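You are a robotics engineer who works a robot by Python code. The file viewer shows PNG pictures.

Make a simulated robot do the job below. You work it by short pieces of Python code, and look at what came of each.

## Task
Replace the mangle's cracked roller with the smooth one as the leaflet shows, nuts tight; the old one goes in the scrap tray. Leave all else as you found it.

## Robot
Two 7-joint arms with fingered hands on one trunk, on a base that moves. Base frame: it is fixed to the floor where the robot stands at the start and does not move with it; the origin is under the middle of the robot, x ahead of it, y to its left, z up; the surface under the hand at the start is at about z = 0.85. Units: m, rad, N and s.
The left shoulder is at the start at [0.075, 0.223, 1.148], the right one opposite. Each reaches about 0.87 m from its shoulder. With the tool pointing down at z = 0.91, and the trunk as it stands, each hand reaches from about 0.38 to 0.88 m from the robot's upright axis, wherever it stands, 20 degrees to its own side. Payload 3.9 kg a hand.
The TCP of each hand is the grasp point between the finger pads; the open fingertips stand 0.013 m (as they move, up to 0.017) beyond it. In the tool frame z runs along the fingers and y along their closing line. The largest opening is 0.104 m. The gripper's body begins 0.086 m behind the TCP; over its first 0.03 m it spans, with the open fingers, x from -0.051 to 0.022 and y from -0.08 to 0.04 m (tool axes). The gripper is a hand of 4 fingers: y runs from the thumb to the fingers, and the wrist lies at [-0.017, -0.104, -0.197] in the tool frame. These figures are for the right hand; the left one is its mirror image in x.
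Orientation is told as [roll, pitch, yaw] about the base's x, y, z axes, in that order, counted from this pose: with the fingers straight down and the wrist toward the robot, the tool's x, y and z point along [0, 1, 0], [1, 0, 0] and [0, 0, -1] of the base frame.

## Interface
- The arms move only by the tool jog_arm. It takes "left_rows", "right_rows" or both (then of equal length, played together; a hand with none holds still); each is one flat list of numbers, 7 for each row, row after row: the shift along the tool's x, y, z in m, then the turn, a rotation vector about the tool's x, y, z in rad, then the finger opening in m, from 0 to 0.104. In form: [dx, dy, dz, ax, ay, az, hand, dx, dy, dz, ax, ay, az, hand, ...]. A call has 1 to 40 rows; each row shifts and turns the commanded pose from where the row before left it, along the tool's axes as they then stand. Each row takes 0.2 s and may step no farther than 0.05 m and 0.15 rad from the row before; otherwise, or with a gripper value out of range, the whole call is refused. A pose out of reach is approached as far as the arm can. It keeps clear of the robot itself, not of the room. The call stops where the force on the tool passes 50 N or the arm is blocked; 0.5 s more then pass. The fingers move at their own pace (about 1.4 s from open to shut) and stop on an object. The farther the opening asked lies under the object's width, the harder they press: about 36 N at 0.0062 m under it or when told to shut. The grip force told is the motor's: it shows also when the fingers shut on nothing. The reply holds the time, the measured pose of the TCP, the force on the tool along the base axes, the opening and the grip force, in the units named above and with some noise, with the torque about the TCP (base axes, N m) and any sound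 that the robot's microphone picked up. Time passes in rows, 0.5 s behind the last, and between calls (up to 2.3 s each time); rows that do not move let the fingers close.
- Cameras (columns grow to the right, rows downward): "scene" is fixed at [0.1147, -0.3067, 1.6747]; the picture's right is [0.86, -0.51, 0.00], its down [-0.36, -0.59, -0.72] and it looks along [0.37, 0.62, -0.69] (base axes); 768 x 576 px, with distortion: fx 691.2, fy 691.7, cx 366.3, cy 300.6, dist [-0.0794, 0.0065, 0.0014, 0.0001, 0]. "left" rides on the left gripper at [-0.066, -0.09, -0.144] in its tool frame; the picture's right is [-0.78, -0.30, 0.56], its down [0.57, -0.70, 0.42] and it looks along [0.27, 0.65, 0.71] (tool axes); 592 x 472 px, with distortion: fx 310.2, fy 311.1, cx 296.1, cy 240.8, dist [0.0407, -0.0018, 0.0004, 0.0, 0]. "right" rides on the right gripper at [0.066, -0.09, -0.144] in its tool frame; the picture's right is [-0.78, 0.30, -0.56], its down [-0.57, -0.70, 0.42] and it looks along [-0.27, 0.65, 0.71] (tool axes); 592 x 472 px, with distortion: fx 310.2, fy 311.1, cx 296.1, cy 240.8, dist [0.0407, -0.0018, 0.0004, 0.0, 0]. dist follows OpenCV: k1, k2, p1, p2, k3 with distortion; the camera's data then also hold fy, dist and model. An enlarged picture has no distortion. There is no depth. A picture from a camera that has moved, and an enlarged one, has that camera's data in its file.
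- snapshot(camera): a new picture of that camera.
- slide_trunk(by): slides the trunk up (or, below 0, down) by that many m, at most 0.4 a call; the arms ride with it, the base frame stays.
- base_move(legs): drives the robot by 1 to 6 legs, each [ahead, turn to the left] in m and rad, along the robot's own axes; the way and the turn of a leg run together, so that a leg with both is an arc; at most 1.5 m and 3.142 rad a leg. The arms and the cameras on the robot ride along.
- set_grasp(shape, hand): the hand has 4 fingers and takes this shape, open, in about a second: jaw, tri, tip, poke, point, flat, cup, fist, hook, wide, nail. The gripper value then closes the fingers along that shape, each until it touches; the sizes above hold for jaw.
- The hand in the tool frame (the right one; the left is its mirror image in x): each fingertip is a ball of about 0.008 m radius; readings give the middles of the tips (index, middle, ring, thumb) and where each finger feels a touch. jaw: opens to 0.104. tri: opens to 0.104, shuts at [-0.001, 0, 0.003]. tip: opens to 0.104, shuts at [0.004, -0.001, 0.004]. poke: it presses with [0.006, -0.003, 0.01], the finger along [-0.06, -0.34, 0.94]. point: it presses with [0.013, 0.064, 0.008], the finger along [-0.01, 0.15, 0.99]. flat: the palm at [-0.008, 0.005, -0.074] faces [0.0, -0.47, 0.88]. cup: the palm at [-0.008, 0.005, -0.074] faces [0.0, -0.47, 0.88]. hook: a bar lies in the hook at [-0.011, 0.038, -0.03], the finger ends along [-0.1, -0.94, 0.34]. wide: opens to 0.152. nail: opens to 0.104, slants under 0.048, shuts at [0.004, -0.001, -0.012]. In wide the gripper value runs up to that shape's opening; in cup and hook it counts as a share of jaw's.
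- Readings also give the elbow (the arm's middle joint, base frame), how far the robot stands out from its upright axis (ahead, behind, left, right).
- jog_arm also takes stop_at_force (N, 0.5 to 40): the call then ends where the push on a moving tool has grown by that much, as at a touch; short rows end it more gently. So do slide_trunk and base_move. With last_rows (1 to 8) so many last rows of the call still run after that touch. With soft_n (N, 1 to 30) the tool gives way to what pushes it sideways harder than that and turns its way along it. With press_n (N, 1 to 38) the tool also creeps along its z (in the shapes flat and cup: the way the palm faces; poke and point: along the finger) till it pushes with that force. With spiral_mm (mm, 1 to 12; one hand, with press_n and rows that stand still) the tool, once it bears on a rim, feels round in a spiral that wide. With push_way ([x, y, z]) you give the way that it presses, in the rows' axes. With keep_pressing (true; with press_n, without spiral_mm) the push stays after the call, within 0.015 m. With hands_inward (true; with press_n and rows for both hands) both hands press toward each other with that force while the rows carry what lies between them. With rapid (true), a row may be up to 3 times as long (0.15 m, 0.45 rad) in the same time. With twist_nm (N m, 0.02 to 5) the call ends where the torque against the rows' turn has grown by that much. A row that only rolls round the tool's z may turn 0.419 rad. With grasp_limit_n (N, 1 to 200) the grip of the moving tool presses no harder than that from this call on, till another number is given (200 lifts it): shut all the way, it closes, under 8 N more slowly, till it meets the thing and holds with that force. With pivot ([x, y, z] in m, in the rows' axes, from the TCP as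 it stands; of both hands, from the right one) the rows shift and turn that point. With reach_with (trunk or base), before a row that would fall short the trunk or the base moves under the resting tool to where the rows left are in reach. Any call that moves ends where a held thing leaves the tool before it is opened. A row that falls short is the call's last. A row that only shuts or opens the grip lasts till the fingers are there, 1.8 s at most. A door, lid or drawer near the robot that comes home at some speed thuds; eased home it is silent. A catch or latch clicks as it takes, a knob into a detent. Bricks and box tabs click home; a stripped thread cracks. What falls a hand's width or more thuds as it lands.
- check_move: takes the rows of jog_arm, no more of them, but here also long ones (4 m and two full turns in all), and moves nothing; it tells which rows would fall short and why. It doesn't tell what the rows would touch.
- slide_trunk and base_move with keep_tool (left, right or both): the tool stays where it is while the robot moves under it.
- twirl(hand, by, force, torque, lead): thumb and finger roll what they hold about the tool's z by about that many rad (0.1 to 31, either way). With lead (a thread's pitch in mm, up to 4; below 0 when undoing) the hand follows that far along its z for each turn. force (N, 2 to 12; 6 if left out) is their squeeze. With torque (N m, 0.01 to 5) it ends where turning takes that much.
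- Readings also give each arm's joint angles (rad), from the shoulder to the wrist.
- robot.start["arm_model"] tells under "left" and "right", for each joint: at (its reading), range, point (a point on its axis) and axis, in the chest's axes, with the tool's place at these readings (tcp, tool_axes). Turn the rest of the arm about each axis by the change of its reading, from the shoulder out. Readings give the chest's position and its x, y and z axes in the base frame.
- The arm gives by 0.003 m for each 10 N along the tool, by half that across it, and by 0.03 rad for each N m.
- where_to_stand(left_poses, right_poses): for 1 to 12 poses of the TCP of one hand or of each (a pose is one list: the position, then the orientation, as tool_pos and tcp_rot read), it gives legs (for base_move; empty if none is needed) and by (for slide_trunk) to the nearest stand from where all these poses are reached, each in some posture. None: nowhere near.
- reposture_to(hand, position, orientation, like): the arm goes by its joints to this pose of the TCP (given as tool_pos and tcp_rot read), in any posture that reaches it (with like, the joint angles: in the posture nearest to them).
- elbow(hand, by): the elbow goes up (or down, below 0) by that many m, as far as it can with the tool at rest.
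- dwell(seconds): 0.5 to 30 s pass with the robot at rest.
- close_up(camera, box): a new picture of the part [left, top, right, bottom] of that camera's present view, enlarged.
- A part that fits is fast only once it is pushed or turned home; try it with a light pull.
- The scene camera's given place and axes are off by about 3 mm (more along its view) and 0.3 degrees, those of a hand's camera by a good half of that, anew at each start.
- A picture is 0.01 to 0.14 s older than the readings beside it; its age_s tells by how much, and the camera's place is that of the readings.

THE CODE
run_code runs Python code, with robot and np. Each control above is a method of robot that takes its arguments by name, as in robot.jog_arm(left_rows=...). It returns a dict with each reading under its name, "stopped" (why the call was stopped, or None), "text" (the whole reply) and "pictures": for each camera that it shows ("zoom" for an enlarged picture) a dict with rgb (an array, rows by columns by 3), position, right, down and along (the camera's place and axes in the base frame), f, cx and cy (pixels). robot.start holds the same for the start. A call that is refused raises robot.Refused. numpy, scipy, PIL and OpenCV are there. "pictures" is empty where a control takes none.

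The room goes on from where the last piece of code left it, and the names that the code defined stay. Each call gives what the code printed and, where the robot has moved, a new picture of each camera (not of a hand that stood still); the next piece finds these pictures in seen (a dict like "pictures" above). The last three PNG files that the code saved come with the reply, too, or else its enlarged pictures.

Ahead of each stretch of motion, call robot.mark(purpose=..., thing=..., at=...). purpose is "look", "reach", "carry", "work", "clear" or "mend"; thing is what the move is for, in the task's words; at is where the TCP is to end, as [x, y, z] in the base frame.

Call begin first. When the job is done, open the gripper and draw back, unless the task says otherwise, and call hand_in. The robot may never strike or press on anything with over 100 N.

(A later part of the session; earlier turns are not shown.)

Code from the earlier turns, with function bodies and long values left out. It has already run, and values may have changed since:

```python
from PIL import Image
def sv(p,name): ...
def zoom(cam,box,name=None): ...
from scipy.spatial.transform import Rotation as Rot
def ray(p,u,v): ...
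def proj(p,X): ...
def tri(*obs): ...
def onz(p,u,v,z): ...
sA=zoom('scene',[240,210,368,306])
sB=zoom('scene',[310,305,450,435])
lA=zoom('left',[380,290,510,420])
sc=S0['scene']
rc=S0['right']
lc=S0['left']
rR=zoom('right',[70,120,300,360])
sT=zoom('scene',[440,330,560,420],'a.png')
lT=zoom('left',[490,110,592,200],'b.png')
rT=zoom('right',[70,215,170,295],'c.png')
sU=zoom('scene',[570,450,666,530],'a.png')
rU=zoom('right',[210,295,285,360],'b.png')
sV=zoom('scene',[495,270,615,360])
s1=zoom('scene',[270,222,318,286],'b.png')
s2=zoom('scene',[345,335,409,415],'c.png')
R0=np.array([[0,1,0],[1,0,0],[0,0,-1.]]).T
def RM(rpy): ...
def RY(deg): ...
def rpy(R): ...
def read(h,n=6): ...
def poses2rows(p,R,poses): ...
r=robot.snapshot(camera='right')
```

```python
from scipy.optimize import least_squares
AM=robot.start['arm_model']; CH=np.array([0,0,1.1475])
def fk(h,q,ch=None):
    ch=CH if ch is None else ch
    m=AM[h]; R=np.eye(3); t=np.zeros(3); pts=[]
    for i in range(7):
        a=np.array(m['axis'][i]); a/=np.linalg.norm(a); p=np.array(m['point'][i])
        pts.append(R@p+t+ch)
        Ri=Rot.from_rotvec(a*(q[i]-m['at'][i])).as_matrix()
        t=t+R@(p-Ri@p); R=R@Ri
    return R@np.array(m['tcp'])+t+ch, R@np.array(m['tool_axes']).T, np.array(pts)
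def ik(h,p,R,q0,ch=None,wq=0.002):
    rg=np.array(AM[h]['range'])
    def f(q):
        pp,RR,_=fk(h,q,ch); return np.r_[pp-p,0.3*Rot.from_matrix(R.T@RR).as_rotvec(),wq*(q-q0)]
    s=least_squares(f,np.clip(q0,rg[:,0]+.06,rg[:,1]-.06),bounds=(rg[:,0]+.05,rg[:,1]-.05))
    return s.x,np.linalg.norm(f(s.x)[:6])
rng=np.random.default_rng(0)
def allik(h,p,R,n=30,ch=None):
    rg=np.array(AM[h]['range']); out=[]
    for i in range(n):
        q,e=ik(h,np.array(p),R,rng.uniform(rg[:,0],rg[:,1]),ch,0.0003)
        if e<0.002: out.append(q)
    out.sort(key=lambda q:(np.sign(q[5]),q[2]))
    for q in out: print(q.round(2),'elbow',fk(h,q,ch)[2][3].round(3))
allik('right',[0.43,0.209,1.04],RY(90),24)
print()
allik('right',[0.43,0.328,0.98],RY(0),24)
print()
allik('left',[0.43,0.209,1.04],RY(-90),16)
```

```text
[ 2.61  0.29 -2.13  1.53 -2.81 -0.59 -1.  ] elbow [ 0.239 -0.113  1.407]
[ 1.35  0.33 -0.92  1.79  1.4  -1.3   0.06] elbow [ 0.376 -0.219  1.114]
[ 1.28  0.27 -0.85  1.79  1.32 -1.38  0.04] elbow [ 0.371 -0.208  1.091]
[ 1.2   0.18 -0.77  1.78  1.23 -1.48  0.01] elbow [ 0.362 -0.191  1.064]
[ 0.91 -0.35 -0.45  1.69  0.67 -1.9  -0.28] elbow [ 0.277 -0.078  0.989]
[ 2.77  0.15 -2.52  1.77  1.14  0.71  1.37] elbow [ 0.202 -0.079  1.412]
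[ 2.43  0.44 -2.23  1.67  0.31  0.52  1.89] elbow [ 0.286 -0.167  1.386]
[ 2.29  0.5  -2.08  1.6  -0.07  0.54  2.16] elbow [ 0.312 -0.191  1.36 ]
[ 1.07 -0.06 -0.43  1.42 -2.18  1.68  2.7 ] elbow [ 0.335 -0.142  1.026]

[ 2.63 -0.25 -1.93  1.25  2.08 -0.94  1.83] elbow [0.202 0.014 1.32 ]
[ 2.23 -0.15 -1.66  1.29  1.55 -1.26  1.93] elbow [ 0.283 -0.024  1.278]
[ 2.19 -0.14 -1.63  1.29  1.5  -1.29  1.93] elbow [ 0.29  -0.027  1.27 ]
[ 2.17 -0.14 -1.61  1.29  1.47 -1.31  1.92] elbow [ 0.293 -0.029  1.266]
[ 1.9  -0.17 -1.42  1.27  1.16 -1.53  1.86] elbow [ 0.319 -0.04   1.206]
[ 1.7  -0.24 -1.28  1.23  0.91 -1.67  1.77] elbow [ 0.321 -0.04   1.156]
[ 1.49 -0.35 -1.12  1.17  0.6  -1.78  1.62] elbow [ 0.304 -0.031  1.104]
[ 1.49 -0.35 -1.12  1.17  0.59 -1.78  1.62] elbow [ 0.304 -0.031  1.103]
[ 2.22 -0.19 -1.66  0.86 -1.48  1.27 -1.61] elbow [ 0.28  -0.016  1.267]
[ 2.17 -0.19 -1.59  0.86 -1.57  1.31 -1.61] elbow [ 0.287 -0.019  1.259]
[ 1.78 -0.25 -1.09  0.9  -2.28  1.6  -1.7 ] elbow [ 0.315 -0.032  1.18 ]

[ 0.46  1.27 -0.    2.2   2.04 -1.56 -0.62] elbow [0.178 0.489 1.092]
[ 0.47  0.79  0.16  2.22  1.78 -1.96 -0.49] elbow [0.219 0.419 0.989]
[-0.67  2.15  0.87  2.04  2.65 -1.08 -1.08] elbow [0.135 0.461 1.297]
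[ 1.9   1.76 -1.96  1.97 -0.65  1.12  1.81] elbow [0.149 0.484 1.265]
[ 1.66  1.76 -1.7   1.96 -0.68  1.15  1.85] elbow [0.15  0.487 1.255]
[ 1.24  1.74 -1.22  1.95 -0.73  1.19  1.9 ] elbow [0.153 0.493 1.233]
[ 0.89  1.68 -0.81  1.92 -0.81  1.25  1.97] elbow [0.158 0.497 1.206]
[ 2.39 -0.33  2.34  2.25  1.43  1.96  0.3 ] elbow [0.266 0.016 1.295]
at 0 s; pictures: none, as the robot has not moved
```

```python
ST={}   # last readings per hand
def upd(r):
    for h in ('left','right'):
        if h+'_tool_pos' in r:
            ST[h]=dict(p=np.array(r[h+'_tool_pos'],float),R=RM(r[h+'_tcp_rot']),w=r[h+'_gripper_width'],F=np.array(r[h+'_wrist_force']),T=np.array(r[h+'_wrist_torque']),g=r[h+'_grasp_force'],tips=np.array(r[h+'_fingertips']),q=np.array(r[h+'_joint angles']))
    if 'chest position' in r: ST['chest']=np.array(r['chest position'])
    return r
upd(robot.start)
CMD={h:dict(p=ST[h]['p'].copy(),R=RY(0),w=0.104) for h in ('left','right')}
def show(r,h='left'):
    s=ST[h]
    print('t',r.get('time'),'stop',r.get('stopped'),'| p',s['p'],'rpy',np.degrees(rpy(s['R'])).round(1),'w',s['w'],'g',s['g'],'F',s['F'],'T',s['T'])
    extra=[l for l in r['text'].split('\n') if not any(l.startswith(k) for k in ('time','left_tool_pos','left_tcp_rot','left_wrist_force:','left_wrist_torque:','left_gripper_width','left_grasp_force','left_shape','left_fingertips','left_joint','left_elbow','right_','trunk travel','robot x','stands out','chest'))]
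    if extra: print('   ',' | '.join(extra))
def curve(pts,rad=0.04,n=12):
    pts=[np.array(p,float) for p in pts]; out=[pts[0]]
    for i in range(1,len(pts)-1):
        a,b,c=pts[i-1:i+2]; la=np.linalg.norm(b-a); lc=np.linalg.norm(c-b)
        ra=rad[i-1] if hasattr(rad,'__len__') else rad
        if la<1e-6 or lc<1e-6: continue
        s=b+(a-b)/la*min(ra,la*0.5); e=b+(c-b)/lc*min(ra,lc*0.5)
        for t in np.linspace(0,1,n): out.append((1-t)**2*s+2*t*(1-t)*b+t*t*e)
    out.append(pts[-1]); return np.array(out)
def plan(h,pts,R1=None,w=None,v=0.035,v0=0.008,v1=0.006,acc=0.008,rad=0.04,rspan=(0,1),wspan=(0,1),start=None):
    c=start or CMD[h]; Ra=c['R']; R1=Ra if R1 is None else R1; w0=c['w']; w=w0 if w is None else w
    C=curve([c['p']]+list(pts),rad); s=np.r_[0,np.cumsum(np.linalg.norm(np.diff(C,axis=0),axis=1))]; L=s[-1]
    rv=Rot.from_matrix(Ra.T@R1).as_rotvec(); ang=np.linalg.norm(rv)
    if L<1e-6: fr=np.linspace(0,1,max(1,int(np.ceil(ang/0.12)))+1)[1:]
    else:
        g=np.linspace(0,L,400); vv=np.minimum(v,np.minimum(np.sqrt(v0**2+2*acc*g),np.sqrt(v1**2+2*acc*(L-g))))
        if ang>1e-3:
            m=(g/L>=rspan[0]-0.03)&(g/L<=rspan[1]+0.03); vv=np.where(m,np.minimum(vv,0.13*L*(rspan[1]-rspan[0])/ang),vv)
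        T=np.r_[0,np.cumsum(np.diff(g)/(0.5*(vv[1:]+vv[:-1])))]; N=max(1,int(np.ceil(T[-1])))
        fr=np.interp(np.linspace(0,T[-1],N+1)[1:],T,g)/L
    out=[]
    for f in fr:
        p=np.array([np.interp(f*L,s,C[:,k]) for k in range(3)]) if L>1e-6 else c['p'].copy()
        a=np.clip((f-rspan[0])/(rspan[1]-rspan[0]),0,1); b=np.clip((f-wspan[0])/max(1e-6,wspan[1]-wspan[0]),0,1)
        out.append((p,Ra@Rot.from_rotvec(rv*a).as_matrix(),w0+(w-w0)*b))
    return out
def run(h,poses,quiet=False,**kw):
    r=None
    for i in range(0,len(poses),40):
        ps=poses[i:i+40]
        r=upd(robot.jog_arm(**{h+'_rows':poses2rows(CMD[h]['p'],CMD[h]['R'],ps)},**kw))
        CMD[h]=dict(p=ps[-1][0].copy(),R=ps[-1][1].copy(),w=ps[-1][2])
        if r['stopped'] or 'press_n' in kw or 'soft_n' in kw:
            CMD[h]['p']=ST[h]['p'].copy()
            if r['stopped']: break
    if not quiet: show(r,h); print('    meas-cmd mm',((ST[h]['p']-CMD[h]['p'])*1000).round(1))
    return r
def chk(h,poses):
    c=robot.check_move(**{h+'_rows':poses2rows(CMD[h]['p'],CMD[h]['R'],poses[:40])}); print(len(poses),'rows:',c['text']); return 'every row is in reach' in c['text']
def go(h,pts,R1=None,w=None,kw={},**k):
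    ps=plan(h,pts,R1,w,**k)
    c=robot.check_move(**{h+'_rows':poses2rows(CMD[h]['p'],CMD[h]['R'],ps[:40])})
    if 'every row is in reach' not in c['text']: print(c['text']); raise RuntimeError('not in reach')
    return run(h,ps,**kw)
robot.mark(purpose='reach',thing='near nut at the gear end',at=[0.407,0.447,1.04])
r=upd(robot.set_grasp(shape='tip',hand='left')); print(r['text'])
r=go('left',[[0.407,0.447,1.12],[0.407,0.447,1.085]],RY(-90),0.046,rspan=(0,0.85),wspan=(0,0.6))
print(r['text'])
```

```text
time: 0.9
left_tool_pos: [0.4221, 0.4577, 1.2548]
left_tcp_rot: [-0.001, 0.0, 0.0]
left_wrist_force: [-0.7, 0.4, -0.8]
left_wrist_torque: [0.0, -0.03, -0.02]
left_gripper_width: 0.0982
left_grasp_force: 0.0
left_shape: tip
left_fingertips: [[-0.0128, 0.0573, 0.0031], [0.0113, -0.0033, -0.0405], [0.0301, -0.0081, -0.0493], [-0.0003, -0.0602, 0.0007]]
left_joint angles: [0.244, 1.534, 0.723, 1.909, 1.607, -1.887, 0.38]
left_elbow: [0.1181, 0.5101, 1.1627]
right_tool_pos: [0.5058, 0.0128, 1.2309]
right_tcp_rot: [0.001, 0.002, 0.0]
right_wrist_force: [0.1, 0.7, 0.4]
right_wrist_torque: [0.0, -0.01, 0.01]
right_gripper_width: 0.1037
right_grasp_force: 0.1
right_shape: jaw
right_fingertips: [[0.0123, 0.0589, 0.0031], [-0.0104, 0.0596, 0.0039], [-0.035, 0.0585, -0.0002], [-0.0006, -0.0596, 0.0003]]
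right_joint angles: [1.857, 0.852, -0.953, 1.562, -1.763, 1.775, -2.07]
right_elbow: [0.3311, -0.3153, 1.2969]
trunk travel left (down, up): [-0.6, 0.34]
robot x, y, heading: [-0.0007, 0.0011, -0.003]
stands out: [0.582, 0.235, 0.575, 0.387]
chest position: [0.0007, 0.0005, 1.1472]
chest axes: [[1.0, 0.0, -0.0001], [0.0, 1.0, -0.0001], [0.0001, 0.0001, 1.0]]
t 4.3 stop None | p [0.4073 0.4471 1.0844] rpy [ -0.1  -0.2 -90.1] w 0.0463 g 0.0 F [-0.8  0.6 -0.5] T [-0.01  0.01  0.03]
    left joints allow a turn about the tool's z of: [0.349, -3.142]
    meas-cmd mm [ 0.3  0.1 -0.6]
time: 4.3
left_tool_pos: [0.4073, 0.4471, 1.0844]
left_tcp_rot: [-0.002, -0.004, -1.573]
left_wrist_force: [-0.8, 0.6, -0.5]
left_wrist_torque: [-0.01, 0.01, 0.03]
left_gripper_width: 0.0463
left_grasp_force: 0.0
left_shape: tip
left_fingertips: [[-0.0091, 0.0298, 0.0043], [0.0111, -0.0033, -0.0459], [0.0301, -0.0071, -0.054], [0.0004, -0.031, 0.0033]]
left_joint angles: [-0.024, 1.592, 0.476, 1.672, 2.32, -1.859, -1.203]
left_elbow: [0.0952, 0.5137, 1.1661]
right_tool_pos: [0.5061, 0.0133, 1.2308]
right_tcp_rot: [0.001, 0.002, 0.0]
right_wrist_force: [0.2, 0.1, 0.5]
right_wrist_torque: [-0.01, 0.0, 0.04]
right_gripper_width: 0.1037
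right_grasp_force: 0.1
right_shape: jaw
right_fingertips: [[0.0123, 0.0589, 0.0031], [-0.0104, 0.0596, 0.0039], [-0.0352, 0.06, 0.0001], [-0.0006, -0.0596, 0.0003]]
right_joint angles: [1.859, 0.85, -0.953, 1.56, -1.763, 1.775, -2.072]
right_elbow: [0.335, -0.3126, 1.2947]
left joints allow a turn about the tool's z of: [0.349, -3.142]
trunk travel left (down, up): [-0.6, 0.34]
robot x, y, heading: [-0.0007, 0.0011, -0.003]
stands out: [0.583, 0.235, 0.608, 0.386]
chest position: [-0.0008, 0.0002, 1.1467]
chest axes: [[1.0, 0.0, -0.0002], [0.0, 1.0, -0.0005], [0.0002, 0.0005, 1.0]]
at 4 s; pictures: scene, left
```

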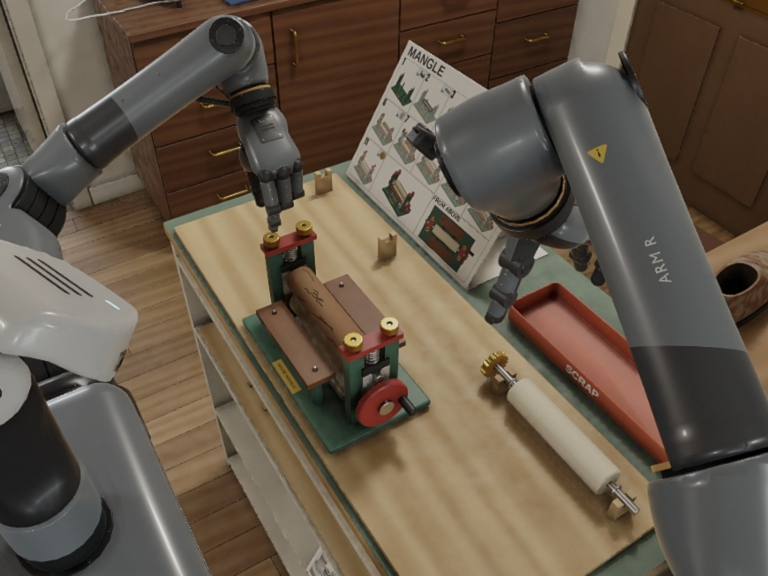

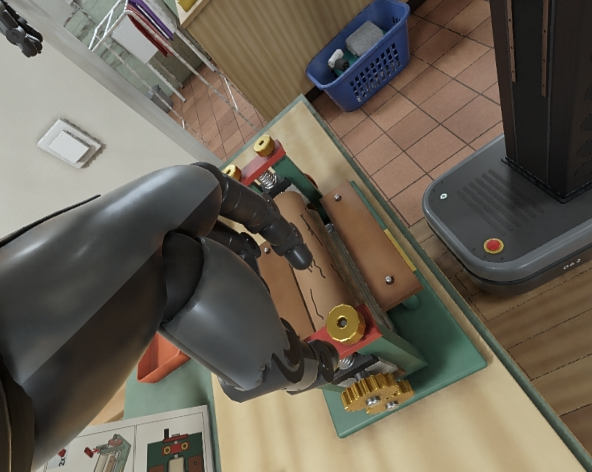

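```python
l1=zoom('left',[295,285,425,425],'a.png'); l2=zoom('left',[215,125,315,215],'b.png'); s3=zoom('scene',[235,175,335,265],'c.png')
for i in range(4): print(robot.snapshot(camera='left')['pictures']['left']['position'])
```

```text
[0.341  0.5388 1.2272]
[0.341  0.5388 1.2272]
[0.341  0.5388 1.2272]
[0.341  0.5388 1.2272]
at 4 s; pictures: a.png, b.png, c.png
```

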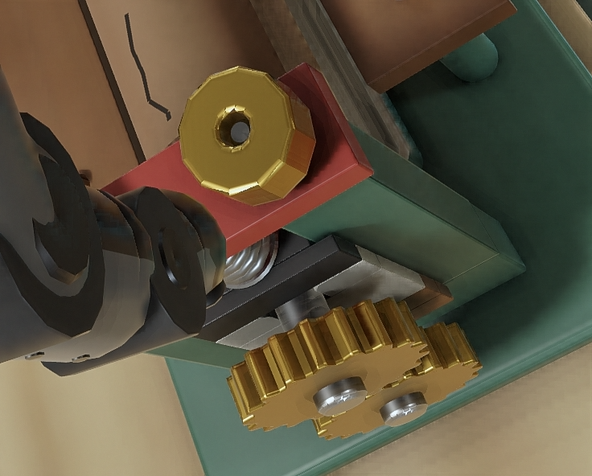

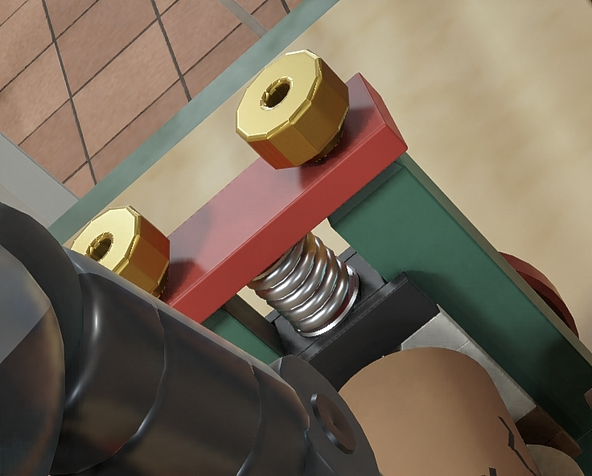

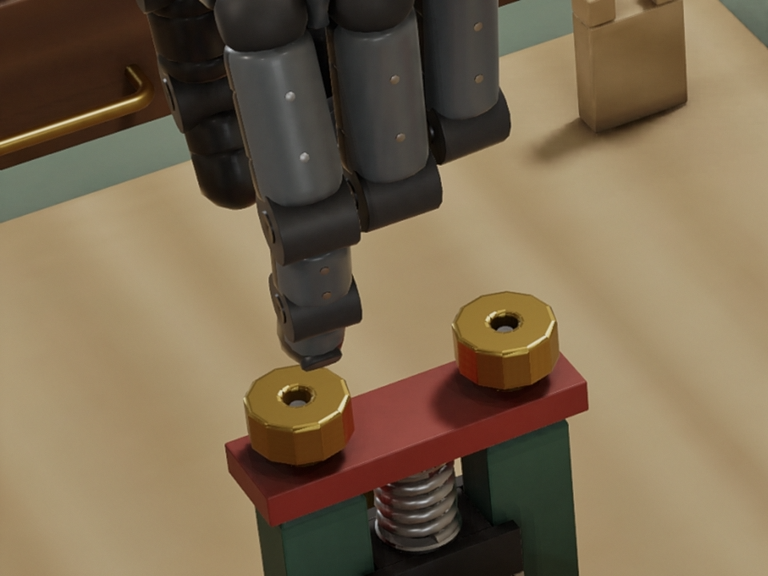

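```python
print('near nut L 3v',tri((sA,188.5,162),(lA,250,315),(l1,233,128)))
print('near nut L hand only',tri((lA,250,315),(l1,233,128)))
print('near nut L s+l1',tri((sA,188.5,162),(l1,233,128)))
print('bar corner outer near',tri((sA,121,207),(lA,256,397),(l1,373,169)),tri((lA,256,397),(l1,373,169)))
print('bar corner inner near',tri((sA,161,261),(lA,337,360),(l1,307,63)),tri((lA,337,360),(l1,307,63)))
print('R near nut',tri((sB,265,150),(l2,277,93)))
print('R far nut',tri((sB,426,79),(l2,101,246)))
print('R bar corner near outer',tri((sB,243,236),(l2,359,73)), 'inner',tri((sB,201,184),(l2,387,124)))
def ony(p,u,v,y):
    o,d=ray(p,u,v); return o+d*(y-o[1])/d[1]
def onx(p,u,v,x):
    o,d=ray(p,u,v); return o+d*(x-o[0])/d[0]
print('cap L inner face',[ony(s1,*uv,0.4325) for uv in [(274,400),(277,462),(494,322),(499,381)]])
print('cap L outer face',[ony(l1,*uv,0.4625) for uv in [(352,239),(361,259)]])
print('post L inner face top',[ony(s1,*uv,0.4375) for uv in [(156,318),(274,276),(447,210),(561,170)]])
print('cap R outer face',[ony(s2,*uv,0.194) for uv in [(281,252),(283,304),(475,165),(475,216)]])
print('shaft R end',ony(s2,403,314,0.187), 'shaft L end',ony(l1,343,402,0.482),ony(l1,406,414,0.482))
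print('spring',ony(s1,349,325,0.4475),ony(s1,288,325,0.4475),ony(s1,410,315,0.4475))
```

```text
near nut L 3v (array([0.4036, 0.4492, 1.0396]), [0.0012, 0.0015, 0.0014])
near nut L hand only (array([0.4043, 0.4483, 1.035 ]), [0.0001, 0.0001])
near nut L s+l1 (array([0.4036, 0.4503, 1.0397]), [0.0009, 0.0009])
bar corner outer near (array([0.3883, 0.4624, 1.0218]), [0.0022, 0.0019, 0.0026]) (array([0.3886, 0.4617, 1.0147]), [0.0009, 0.0009])
bar corner inner near (array([0.3884, 0.4376, 1.0228]), [0.0015, 0.0016, 0.0013]) (array([0.3885, 0.4367, 1.0182]), [0.0002, 0.0002])
R near nut (array([0.4036, 0.2103, 1.0401]), [0.0013, 0.0013])
R far nut (array([0.4573, 0.2101, 1.0404]), [0.0016, 0.0016])
R bar corner near outer (array([0.3891, 0.1983, 1.0235]), [0.0013, 0.0013]) inner (array([0.3888, 0.2218, 1.0235]), [0.0012, 0.0012])
cap L inner face [array([0.4087, 0.4325, 0.9937]), array([0.408 , 0.4325, 0.9802]), array([0.45  , 0.4325, 0.9929]), array([0.4501, 0.4325, 0.9796])]
cap L outer face [array([0.4053, 0.4625, 0.9872]), array([0.4096, 0.4625, 0.9719])]
post L inner face top [array([0.3917, 0.4375, 1.0154]), array([0.4132, 0.4375, 1.0152]), array([0.4453, 0.4375, 1.0158]), array([0.4668, 0.4375, 1.0155])]
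cap R outer face [array([0.4088, 0.194 , 0.9949]), array([0.4092, 0.194 , 0.9802]), array([0.45  , 0.194 , 0.9944]), array([0.4504, 0.194 , 0.9801])]
shaft R end [0.4306 0.187  0.9714] shaft L end [0.4359 0.482  0.9478] [0.4368 0.482  0.9004]
spring [0.4298 0.4475 0.9901] [0.4187 0.4475 0.9949] [0.4412 0.4475 0.9874]
at 4 s; pictures: none, as the robot has not moved
```

```python
OBS=[]  # (name,pic,cam,u,v,sigma_px)
def ob(name,pic,cam,u,v,s=1.5): OBS.append((name,pic,cam,u,v,s))
def corr(pic,e):
    B=np.array([pic['right'],pic['down'],pic['along']]).T
    U,_,Vt=np.linalg.svd(B); B=U@Vt
    q=dict(pic); q['position']=np.array(pic['position'])+B@e[:3]; B2=B@Rot.from_rotvec(e[3:6]).as_matrix()
    q['right'],q['down'],q['along']=B2.T; return q
CAL={'scene':np.zeros(6),'left':np.zeros(6),'right':np.zeros(6)}
PTS={}; FIX={}
def key(pic): return tuple(np.round(pic['position'],4))
def ba(verbose=True,extra=None):
    names=sorted({o[0] for o in OBS}); cams=['scene','left','right']
    keys=sorted({key(o[1]) for o in OBS if o[2]!='scene'})
    X0=[PTS[n] if n in PTS else (FIX[n][0] if n in FIX else tri(*[(o[1],o[3],o[4]) for o in OBS if o[0]==n])[0]) for n in names]
    sg={'scene':np.r_[.002,.002,.004,[.003]*3],'left':np.r_[.0012,.0012,.0025,[.002]*3],'right':np.r_[.0012,.0012,.0025,[.002]*3]}
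    sp=np.r_[[.0004]*3,[.0012]*3]
    def un(x): return x[:18].reshape(3,6),x[18:18+6*len(keys)].reshape(-1,6),x[18+6*len(keys):].reshape(-1,3)
    def f(x):
        c,k,X=un(x); res=[]; cache={}
        for n,p,cam,u,v,s in OBS:
            if id(p) not in cache:
                e=c[cams.index(cam)].copy()
                if cam!='scene': e=e+k[keys.index(key(p))]
                cache[id(p)]=corr(p,e)
            res+=list((proj(cache[id(p)],X[names.index(n)])[0]-[u,v])/s)
        for i,cm in enumerate(cams): res+=list(c[i]/sg[cm])
        res+=list((k/sp).ravel())
        for n,(P,s) in FIX.items():
            if n in names: res+=list((X[names.index(n)]-P)/s)
        if extra: res+=list(extra(dict(zip(names,X))))
        return np.array(res)
    x0=np.r_[np.concatenate([CAL[c] for c in cams]),np.zeros(6*len(keys)),np.ravel(X0)]
    s=least_squares(f,x0,x_scale=1e-3,loss='soft_l1',f_scale=2.0)
    c,k,X=un(s.x); cov=np.linalg.inv(s.jac.T@s.jac); sd=un(np.sqrt(np.diag(cov)))
    for i,cm in enumerate(cams): CAL[cm]=c[i]
    for n,P in zip(names,X): PTS[n]=P
    if verbose:
        for i,cm in enumerate(cams): print(cm,(c[i]*1000).round(1),'+-',(sd[0][i]*1000).round(1))
        for n,P,d in zip(names,X,sd[2]): print(n,P,(d*1000).round(1))
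        r=s.fun[:2*len(OBS)].reshape(-1,2); print('rms',np.sqrt((r**2).mean()).round(2),[(OBS[i][0],OBS[i][2],r[i].round(1)) for i in range(len(OBS)) if np.abs(r[i]).max()>2.5])
def C(p,cam): return corr(p,CAL[cam])
ob('nLn',sA,'scene',188.5,162);ob('nLn',lA,'left',250,315);ob('nLn',l1,'left',233,128)
ob('nLf',sA,'scene',384,92);ob('nLf',lA,'left',146,143)
ob('nRn',sB,'scene',265,150);ob('nRn',l2,'left',277,93)
ob('nRf',sB,'scene',426,79);ob('nRf',l2,'left',101,246)
ob('bLon',sA,'scene',121,207,2);ob('bLon',lA,'left',256,397,2);ob('bLon',l1,'left',373,169,2)
ob('bLin',sA,'scene',161,261,2);ob('bLin',lA,'left',337,360,2);ob('bLin',l1,'left',307,63,2)
ob('bRon',sB,'scene',243,236,2);ob('bRon',l2,'left',359,73,2)
ob('bRin',sB,'scene',201,184,2);ob('bRin',l2,'left',387,124,2)
ob('pinLf',sA,'scene',609,439,2);ob('pinLf',lA,'left',311,48,2)
for n,a,b,c in [('r1',(376,305),(374,259),(241,247)),('r2',(458,266),(308,217),(308,177))]:
    ob(n,sT,'scene',*a,2);ob(n,lT,'left',*b,2);ob(n,rT,'right',*c,2)
for n,a,c in [('r3',(377,377),(298,312)),('r4',(476,322),(343,216)),('r3b',(343,504),(258,368)),('shaftend',(517,444),(402,307))]:
    ob(n,sU,'scene',*a,2);ob(n,rU,'right',*c,2)
ba()
l3=zoom('left',[355,215,455,305],'a.png'); s4=zoom('scene',[255,295,345,395],'b.png')
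```

```text
scene [ 0.3 -0.3  2.2 -0.6 -0.9  0.2] +- [1.6 1.7 3.3 2.  1.7 1.9]
left [-1.6  0.3  0.2  0.1 -2.  -0.6] +- [1.1 0.9 1.5 1.8 2.  1.7]
right [ 0.1  0.9  1.5 -1.6  0.3  0.3] +- [1.1 1.1 2.2 2.  1.8 1.7]
bLin [0.3892 0.4381 1.0232] [0.6 0.7 2.1]
bLon [0.389  0.463  1.0222] [0.7 0.7 2.2]
bRin [0.3895 0.2215 1.0243] [0.8 1.3 1.8]
bRon [0.3899 0.1981 1.0243] [0.8 1.4 1.8]
nLf [0.4582 0.4507 1.0395] [0.8 0.9 2.2]
nLn [0.4044 0.4498 1.0401] [0.6 0.7 2. ]
nRf [0.4579 0.2101 1.0413] [0.8 1.3 1.8]
nRn [0.4043 0.2101 1.041 ] [0.8 1.3 1.8]
pinLf [0.489  0.3955 0.9507] [0.9 1.1 2.4]
r1 [0.6137 0.1515 0.8963] [1.3 1.3 2.5]
r2 [0.6378 0.1512 0.8956] [1.4 1.3 2.5]
r3 [ 0.6149 -0.0871  0.8941] [1.9 1.9 2.9]
r3b [ 0.6106 -0.0939  0.8633] [1.9 1.9 3.1]
r4 [ 0.64   -0.088   0.8926] [2.  1.9 2.9]
shaftend [ 0.6276 -0.1094  0.8937] [2.  1.9 3. ]
rms 0.57 [('bLon', 'left', array([-2.8,  0.5]))]
at 4 s; pictures: a.png, b.png
```

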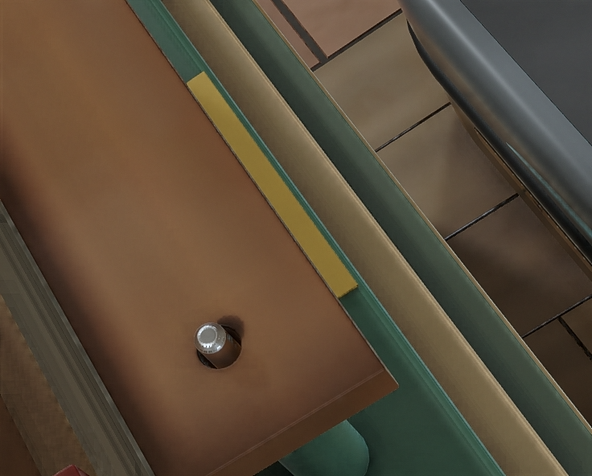

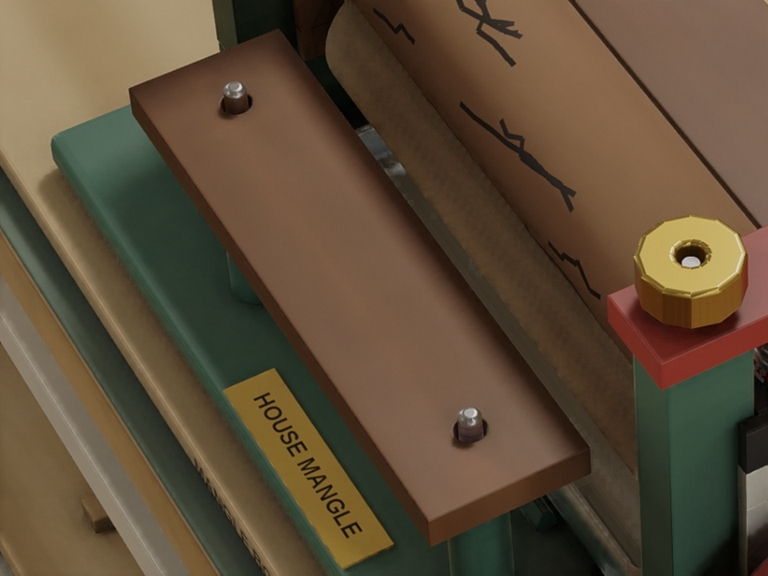

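```python
ob('pinLn',s4,'scene',234,87,2);ob('pinLn',l3,'left',209,336,2);ob('pinLn',lA,'left',549,370,2)
ob('brdLn',s4,'scene',129,89,2);ob('brdLn',l3,'left',388,367,2)
ob('brdLi',s4,'scene',279,28,2);ob('brdLi',lA,'left',441,329,3)
def ex(P):
    z=[P[n][2] for n in ('nLn','nLf','nRn','nRf')]; zb=[P[n][2] for n in ('bLon','bLin','bRon','bRin')]
    return np.r_[(np.array(z)-np.mean(z))/0.0002,(np.array(zb)-np.mean(zb))/0.0003]
ba(extra=ex)
from PIL import ImageDraw
def draw(pic,cam,pts,name,rad=None,lines=()):
    q=C(pic,cam); im=Image.fromarray(np.asarray(pic['rgb']).astype(np.uint8)); d=ImageDraw.Draw(im)
    for P in pts:
        u,v=proj(q,P)[0]; rr=3 if rad is None else rad*q['f']/np.linalg.norm(np.array(P)-q['position'])
        d.ellipse([u-rr,v-rr,u+rr,v+rr],outline=(0,255,0)); d.point([u,v],fill=(0,255,0))
    for L in lines: d.line([tuple(x) for x in proj(q,L)],fill=(0,255,255))
    im.save(name)
def tipsW(h='left'): return ST[h]['p']+ST[h]['tips'][[0,3]]@ST[h]['R'].T
l4=zoom('left',[255,225,385,405]); draw(l4,'left',tipsW(),'a.png',0.008); draw(s3,'scene',tipsW(),'b.png',0.008)
```

```text
scene [ 0.4 -0.2  1.6  0.5 -1.1  1.2] +- [1.6 1.7 3.1 1.8 1.6 1.7]
left [-2.   0.3  1.  -0.2 -1.4 -1. ] +- [1.1 0.9 1.4 1.7 1.8 1.7]
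right [-0.   0.7  1.3 -1.4  0.1  0.7] +- [1.1 1.1 2.1 1.9 1.8 1.7]
bLin [0.3893 0.4384 1.0243] [0.6 0.7 1.9]
bLon [0.3891 0.4631 1.0242] [0.7 0.7 1.9]
bRin [0.3899 0.2224 1.0244] [0.8 1.1 1.8]
bRon [0.3902 0.199  1.0244] [0.8 1.1 1.8]
brdLi [0.395  0.4148 0.9468] [0.8 1.1 2.4]
brdLn [0.3514 0.4149 0.946 ] [0.7 0.7 2.1]
nLf [0.458  0.4506 1.0412] [0.7 0.7 1.8]
nLn [0.4044 0.45   1.0412] [0.6 0.6 1.8]
nRf [0.4581 0.2109 1.0412] [0.8 1.1 1.8]
nRn [0.4046 0.211  1.0412] [0.7 1.  1.8]
pinLf [0.4889 0.3959 0.9519] [0.9 1.  2.3]
pinLn [0.3734 0.3955 0.9522] [0.7 0.7 2.1]
r1 [0.6138 0.1522 0.8966] [1.3 1.2 2.5]
r2 [0.638  0.1519 0.8959] [1.4 1.2 2.5]
r3 [ 0.6151 -0.0865  0.8939] [1.8 1.8 2.8]
r3b [ 0.6108 -0.0933  0.8631] [1.8 1.8 3. ]
r4 [ 0.6402 -0.0874  0.8923] [1.9 1.8 2.8]
shaftend [ 0.6278 -0.1089  0.8934] [1.9 1.9 2.9]
rms 0.57 [('bLon', 'left', array([-3.4,  0. ]))]
at 4 s; pictures: a.png, b.png
```

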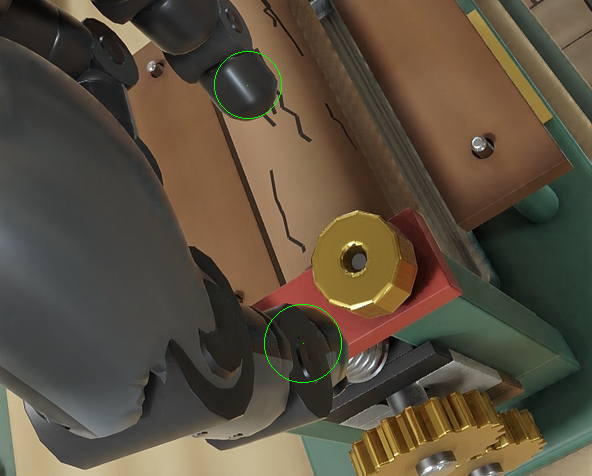

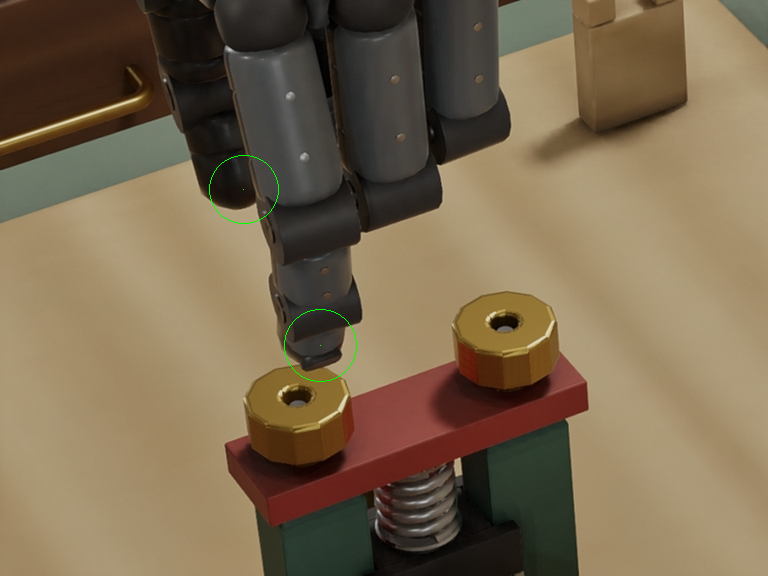

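```python
r=go('left',[[0.4083,0.4494,1.06],[0.4083,0.4494,1.0385]],None,0.04,v=0.012,v1=0.004,kw=dict(stop_at_force=5))
print(ST['left']['tips'])
l5=zoom('left',[255,225,385,385]); s5=zoom('scene',[235,185,335,265]); draw(l5,'left',tipsW(),'a.png',0.008); draw(s5,'scene',tipsW(),'b.png',0.008)
```

```text
t 6.6 stop None | p [0.408  0.4509 1.0386] rpy [ -0.1  -0.1 -90. ] w 0.0393 g 0.0 F [-0.8  0.4  0.6] T [ 0.01 -0.01 -0.02]
    left joints allow a turn about the tool's z of: [0.524, -4.014]
    meas-cmd mm [-0.3  1.5  0.1]
[[-0.0093  0.0276  0.0049]
 [ 0.0102 -0.0025 -0.0453]
 [ 0.0301 -0.0071 -0.054 ]
 [-0.0002 -0.0293  0.0022]]
at 7 s; pictures: scene, left, a.png, b.png
```

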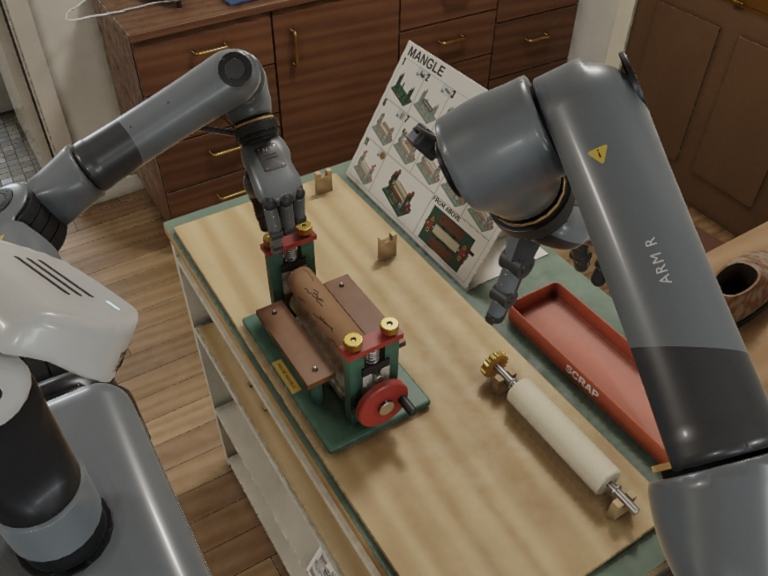

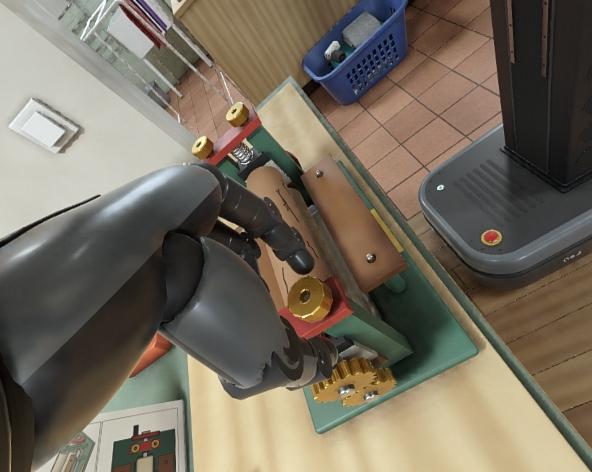

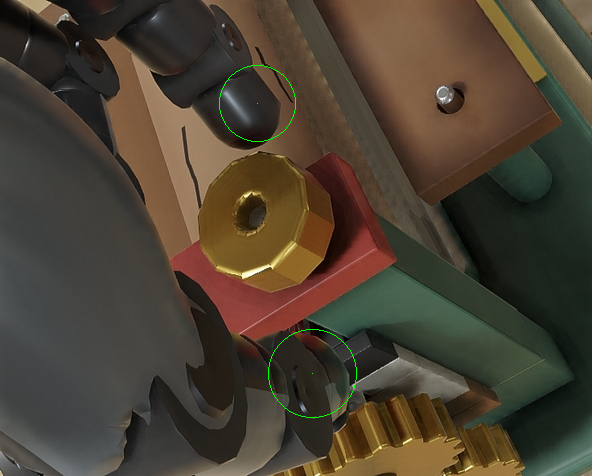

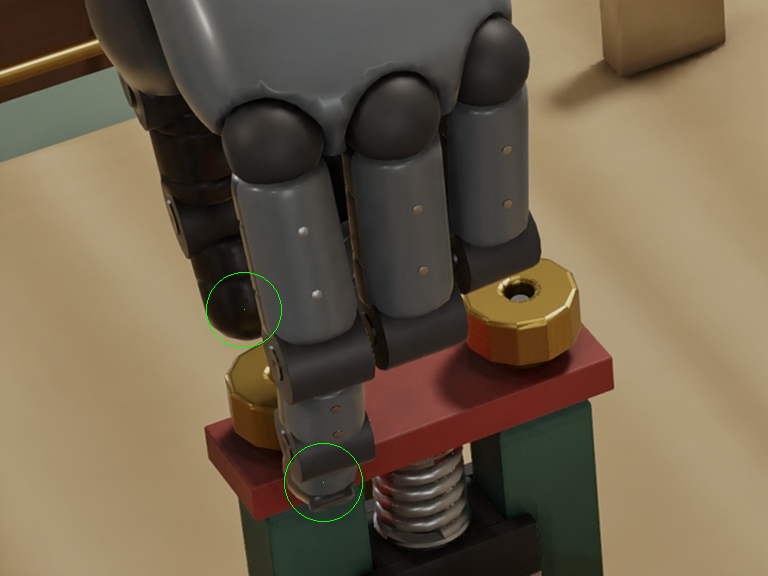

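```python
robot.mark(purpose='work',thing='near nut at the gear end',at=[0.408,0.45,1.04])
r=upd(robot.twirl(hand='left',by=-6.28,force=8,lead=-1.0)); print(r['text'])
l6=zoom('left',[255,225,385,385],'a.png'); s6=zoom('scene',[235,185,335,265],'b.png')
```

```text
time: 42.9
left_tool_pos: [0.4067, 0.4475, 1.0406]
left_tcp_rot: [0.001, -0.003, 1.579]
left_wrist_force: [0.0, -0.3, 0.4]
left_mean force: [0.42, 0.02, 0.32]
left_wrist_torque: [0.0, 0.01, -0.01]
left_gripper_width: 0.0275
left_grasp_force: 0.1
left_shape: tip
left_fingertips: [[-0.0087, 0.0207, 0.0046], [0.0108, -0.0042, -0.046], [0.0301, -0.0071, -0.054], [0.0007, -0.0228, 0.003]]
left_joint angles: [-0.305, 1.728, 0.461, 2.33, 1.29, -1.991, 2.194]
left_elbow: [0.0799, 0.5054, 1.1987]
right_tool_pos: [0.5061, 0.0122, 1.2288]
right_tcp_rot: [0.001, 0.002, 0.0]
right_wrist_force: [0.7, 0.2, -0.1]
right_mean force: [0.02, -0.02, -0.09]
right_wrist_torque: [-0.01, -0.04, -0.01]
right_gripper_width: 0.1037
right_grasp_force: 0.0
right_shape: jaw
right_fingertips: [[0.0123, 0.0589, 0.0031], [-0.0104, 0.0596, 0.0039], [-0.0352, 0.06, 0.0001], [-0.0006, -0.0596, 0.0003]]
right_joint angles: [1.859, 0.85, -0.953, 1.559, -1.761, 1.775, -2.072]
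right_elbow: [0.3291, -0.312, 1.2946]
trunk travel left (down, up): [-0.598, 0.342]
robot x, y, heading: [-0.0007, 0.0011, -0.003]
stands out: [0.583, 0.235, 0.582, 0.387]
chest position: [0.0004, -0.0002, 1.1458]
chest axes: [[1.0, 0.0, -0.0001], [0.0, 1.0, -0.0001], [0.0001, 0.0001, 1.0]]
fingers rolled: -6.283
strokes: 5
at 43 s; pictures: scene, left, a.png, b.png
```

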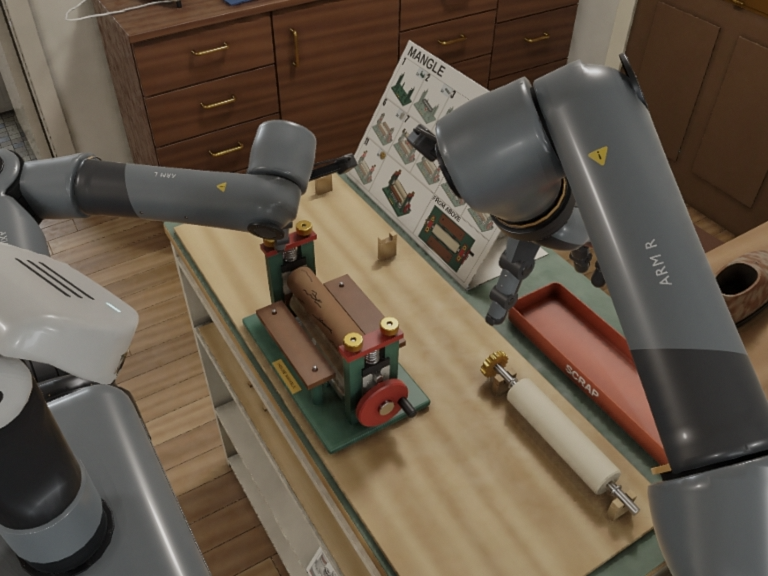

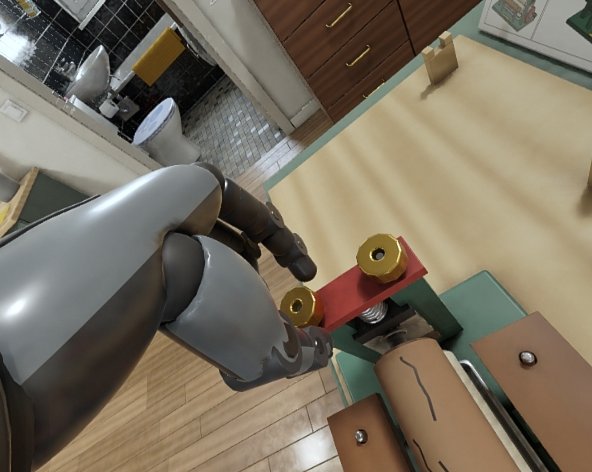

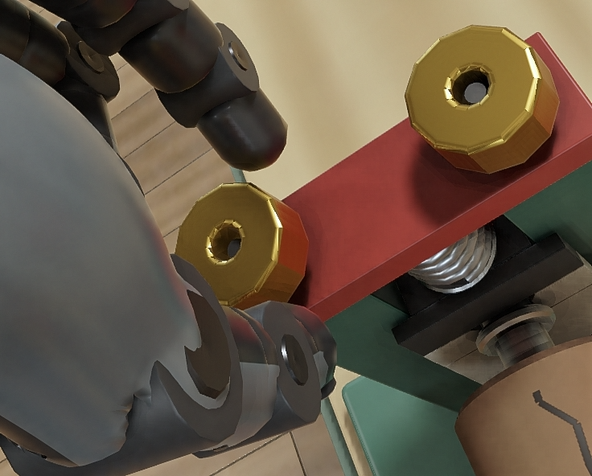

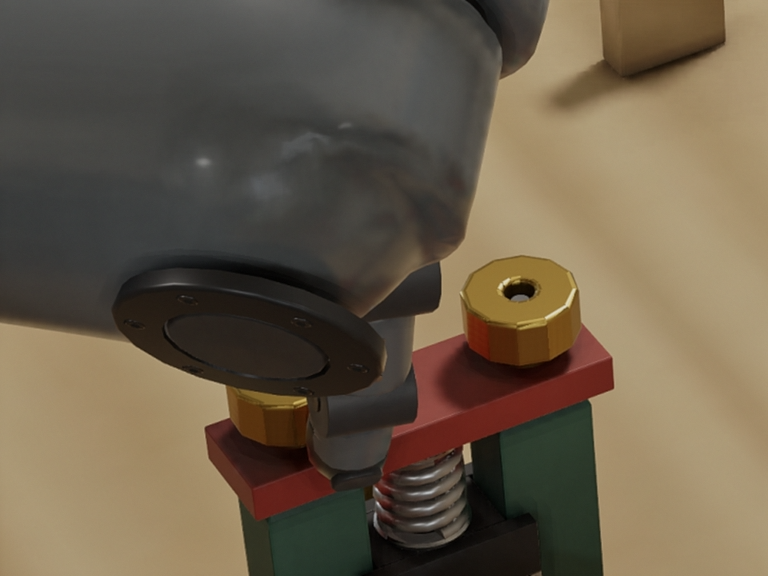

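```python
CMD['left']=dict(p=ST['left']['p'].copy(),R=RY(90.3),w=0.0275)
l7=zoom('left',[272,275,332,335],'a.png'); l8=zoom('left',[350,225,415,290],'b.png')
ob('nLn',l5,'left',251,210,2); ob('nLf',l6,'left',469,86,2); ob('bLof',l6,'left',538,32,3); ob('bLof',lA,'left',171,94,3)
ba(extra=ex)
q=C(l6,'left')
for z in np.arange(1.040,1.046,0.001): print(round(z,4),proj(q,[PTS['nLn'][0],PTS['nLn'][1],z]), proj(q,[PTS['nLf'][0],PTS['nLf'][1],z]))
a=np.asarray(s5['rgb'])[330:480,200:330]; b=np.asarray(s6['rgb'])[330:480,200:330]
Image.fromarray(np.hstack([a,b]).astype(np.uint8)).resize((1040,600),Image.LANCZOS).save('c.png')
```

```text
scene [ 0.5 -0.1  2.1  0.1 -1.1  1.2] +- [1.6 1.7 3.1 1.8 1.6 1.7]
left [-1.8 -0.2  1.4 -0.5 -1.  -1. ] +- [1.  0.8 1.3 1.6 1.6 1.6]
right [ 0.   0.9  1.5 -1.7  0.2  0.6] +- [1.1 1.1 2.1 2.  1.8 1.7]
bLin [0.3893 0.4377 1.0243] [0.4 0.5 1.7]
bLof [0.4716 0.4457 1.0478] [0.7 1.4 2.7]
bLon [0.3891 0.4624 1.0241] [0.5 0.5 1.8]
bRin [0.3898 0.2218 1.0244] [0.6 1.  1.7]
bRon [0.3901 0.1985 1.0244] [0.6 1.  1.7]
brdLi [0.3949 0.4141 0.9468] [0.7 1.  2.3]
brdLn [0.3513 0.4142 0.946 ] [0.5 0.6 2. ]
nLf [0.4576 0.4494 1.0413] [0.4 0.5 1.7]
nLn [0.4044 0.4493 1.0413] [0.4 0.4 1.7]
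nRf [0.458  0.2104 1.0413] [0.6 1.  1.7]
nRn [0.4045 0.2105 1.0412] [0.6 0.9 1.7]
pinLf [0.4888 0.3952 0.9518] [0.8 0.8 2.2]
pinLn [0.3734 0.3948 0.9522] [0.5 0.5 1.9]
r1 [0.6135 0.1517 0.8967] [1.2 1.  2.4]
r2 [0.6376 0.1514 0.896 ] [1.3 1.  2.4]
r3 [ 0.6148 -0.0868  0.8941] [1.8 1.7 2.8]
r3b [ 0.6105 -0.0936  0.8634] [1.8 1.7 2.9]
r4 [ 0.6399 -0.0877  0.8926] [1.9 1.7 2.8]
shaftend [ 0.6275 -0.1092  0.8936] [1.9 1.7 2.8]
rms 1.61 [('bLon', 'left', array([-3.6,  0. ])), ('bLof', 'left', array([-14.2,  -0.8]))]
1.04 [[236.1931 239.8829]] [[471.5981  84.99  ]]
1.041 [[233.323  238.4169]] [[469.5004  82.725 ]]
1.042 [[230.4299 236.9392]] [[467.3845  80.4402]]
1.043 [[227.5135 235.4496]] [[465.25    78.1355]]
1.044 [[224.5735 233.948 ]] [[463.0968  75.8105]]
1.045 [[221.6097 232.4341]] [[460.9246  73.465 ]]
1.046 [[218.6218 230.9079]] [[458.7331  71.0987]]
at 43 s; pictures: a.png, b.png, c.png
```

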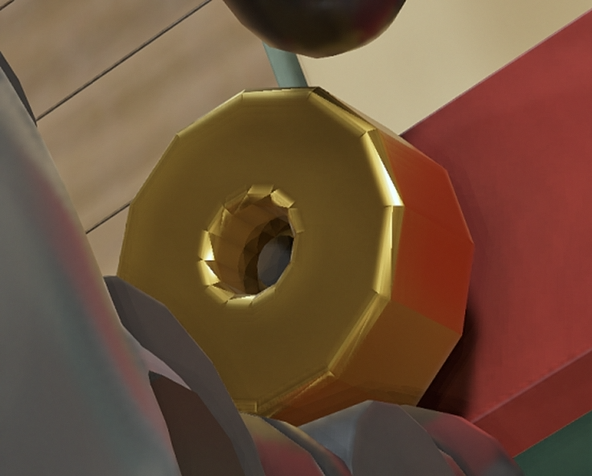

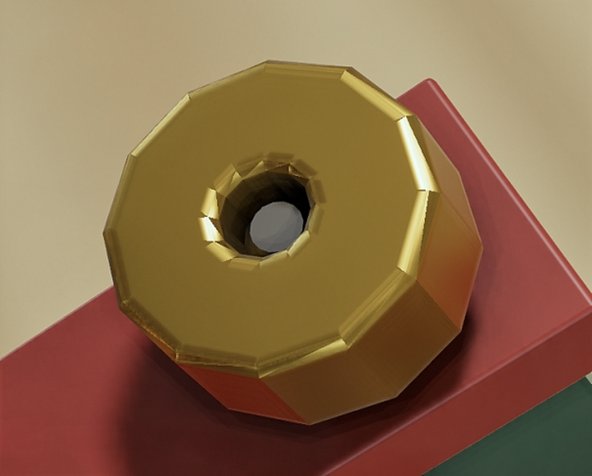

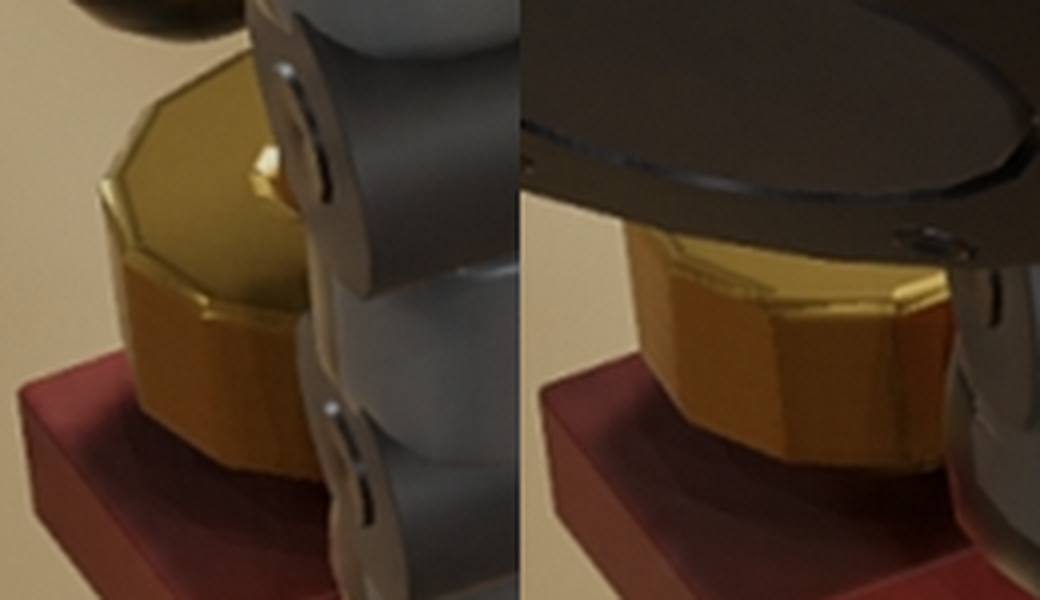

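```python
import time
OBS[:]=[o for o in OBS if o[0]!='bLof']; PTS.pop('bLof',None); ba(False,extra=ex)
M=np.array([-0.004,-0.001,0.0])   # pinch middle in the tool frame
def roll_profile(ang,vmax):
    n=int(np.ceil(abs(ang)/vmax))+2
    w=np.ones(n); w[0]=w[-1]=0.35; w[1]=w[-2]=0.75
    w=w/w.sum()*ang
    while np.abs(w).max()>vmax:
        n+=1; w=np.ones(n); w[0]=w[-1]=0.35; w[1]=w[-2]=0.75; w=w/w.sum()*ang
    return w
def prow(h,rows,piv=None,quiet=False,**kw):
    piv=M if piv is None else piv
    r=upd(robot.jog_arm(**{h+'_rows':[float(x) for row in rows for x in row]},pivot=[float(x) for x in piv],**kw))
    c=CMD[h]; P=c['p']+c['R']@piv; R=c['R']
    for row in rows:
        P=P+R@np.array(row[:3]); R=R@Rot.from_rotvec(row[3:6]).as_matrix()
    CMD[h]=dict(p=P-R@piv,R=R,w=rows[-1][6])
    if r['stopped']:
        CMD[h]['p']=ST[h]['p'].copy(); CMD[h]['R']=RM([0,0,rpy(ST[h]['R'])[2]])
    if not quiet: show(r,h); print('    pinch at',ST[h]['p']+ST[h]['R']@M,'cmd',CMD[h]['p']+CMD[h]['R']@M)
    return r
CMD['left']=dict(p=np.array([0.4083,0.4494,1.0395]),R=RY(90),w=0.0275)
c=np.array([0.4044,0.4493,1.0395]); d=RY(90).T@(c-RY(90)@M-CMD['left']['p'])
rows=[list(d/2)+[0,0,0,0.036]]*2+[[0,0,0,0,0,a,0.036] for a in roll_profile(np.pi,0.38)]
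r=prow('left',rows); print(ST['left']['tips'],ST['left']['q'])
l9=zoom('left',[255,225,385,385],'a.png'); s9=zoom('scene',[235,185,335,265],'b.png')
```

```text
t 46.0 stop None | p [0.4057 0.4482 1.0413] rpy [  0.2  -0.1 -89.5] w 0.0323 g 0.0 F [-1.  -0.1  0.3] T [ 0.   -0.01  0.  ]
    left joints allow a turn about the tool's z of: [0.524, -4.014]
    pinch at [0.4017 0.4492 1.0413] cmd [0.4044 0.4493 1.0395]
[[-0.0093  0.024   0.0048]
 [ 0.0108 -0.0042 -0.046 ]
 [ 0.0301 -0.0071 -0.054 ]
 [ 0.     -0.0254  0.0033]] [-0.098  1.525  0.49   1.728  2.251 -1.81  -1.227]
at 46 s; pictures: scene, left, a.png, b.png
```

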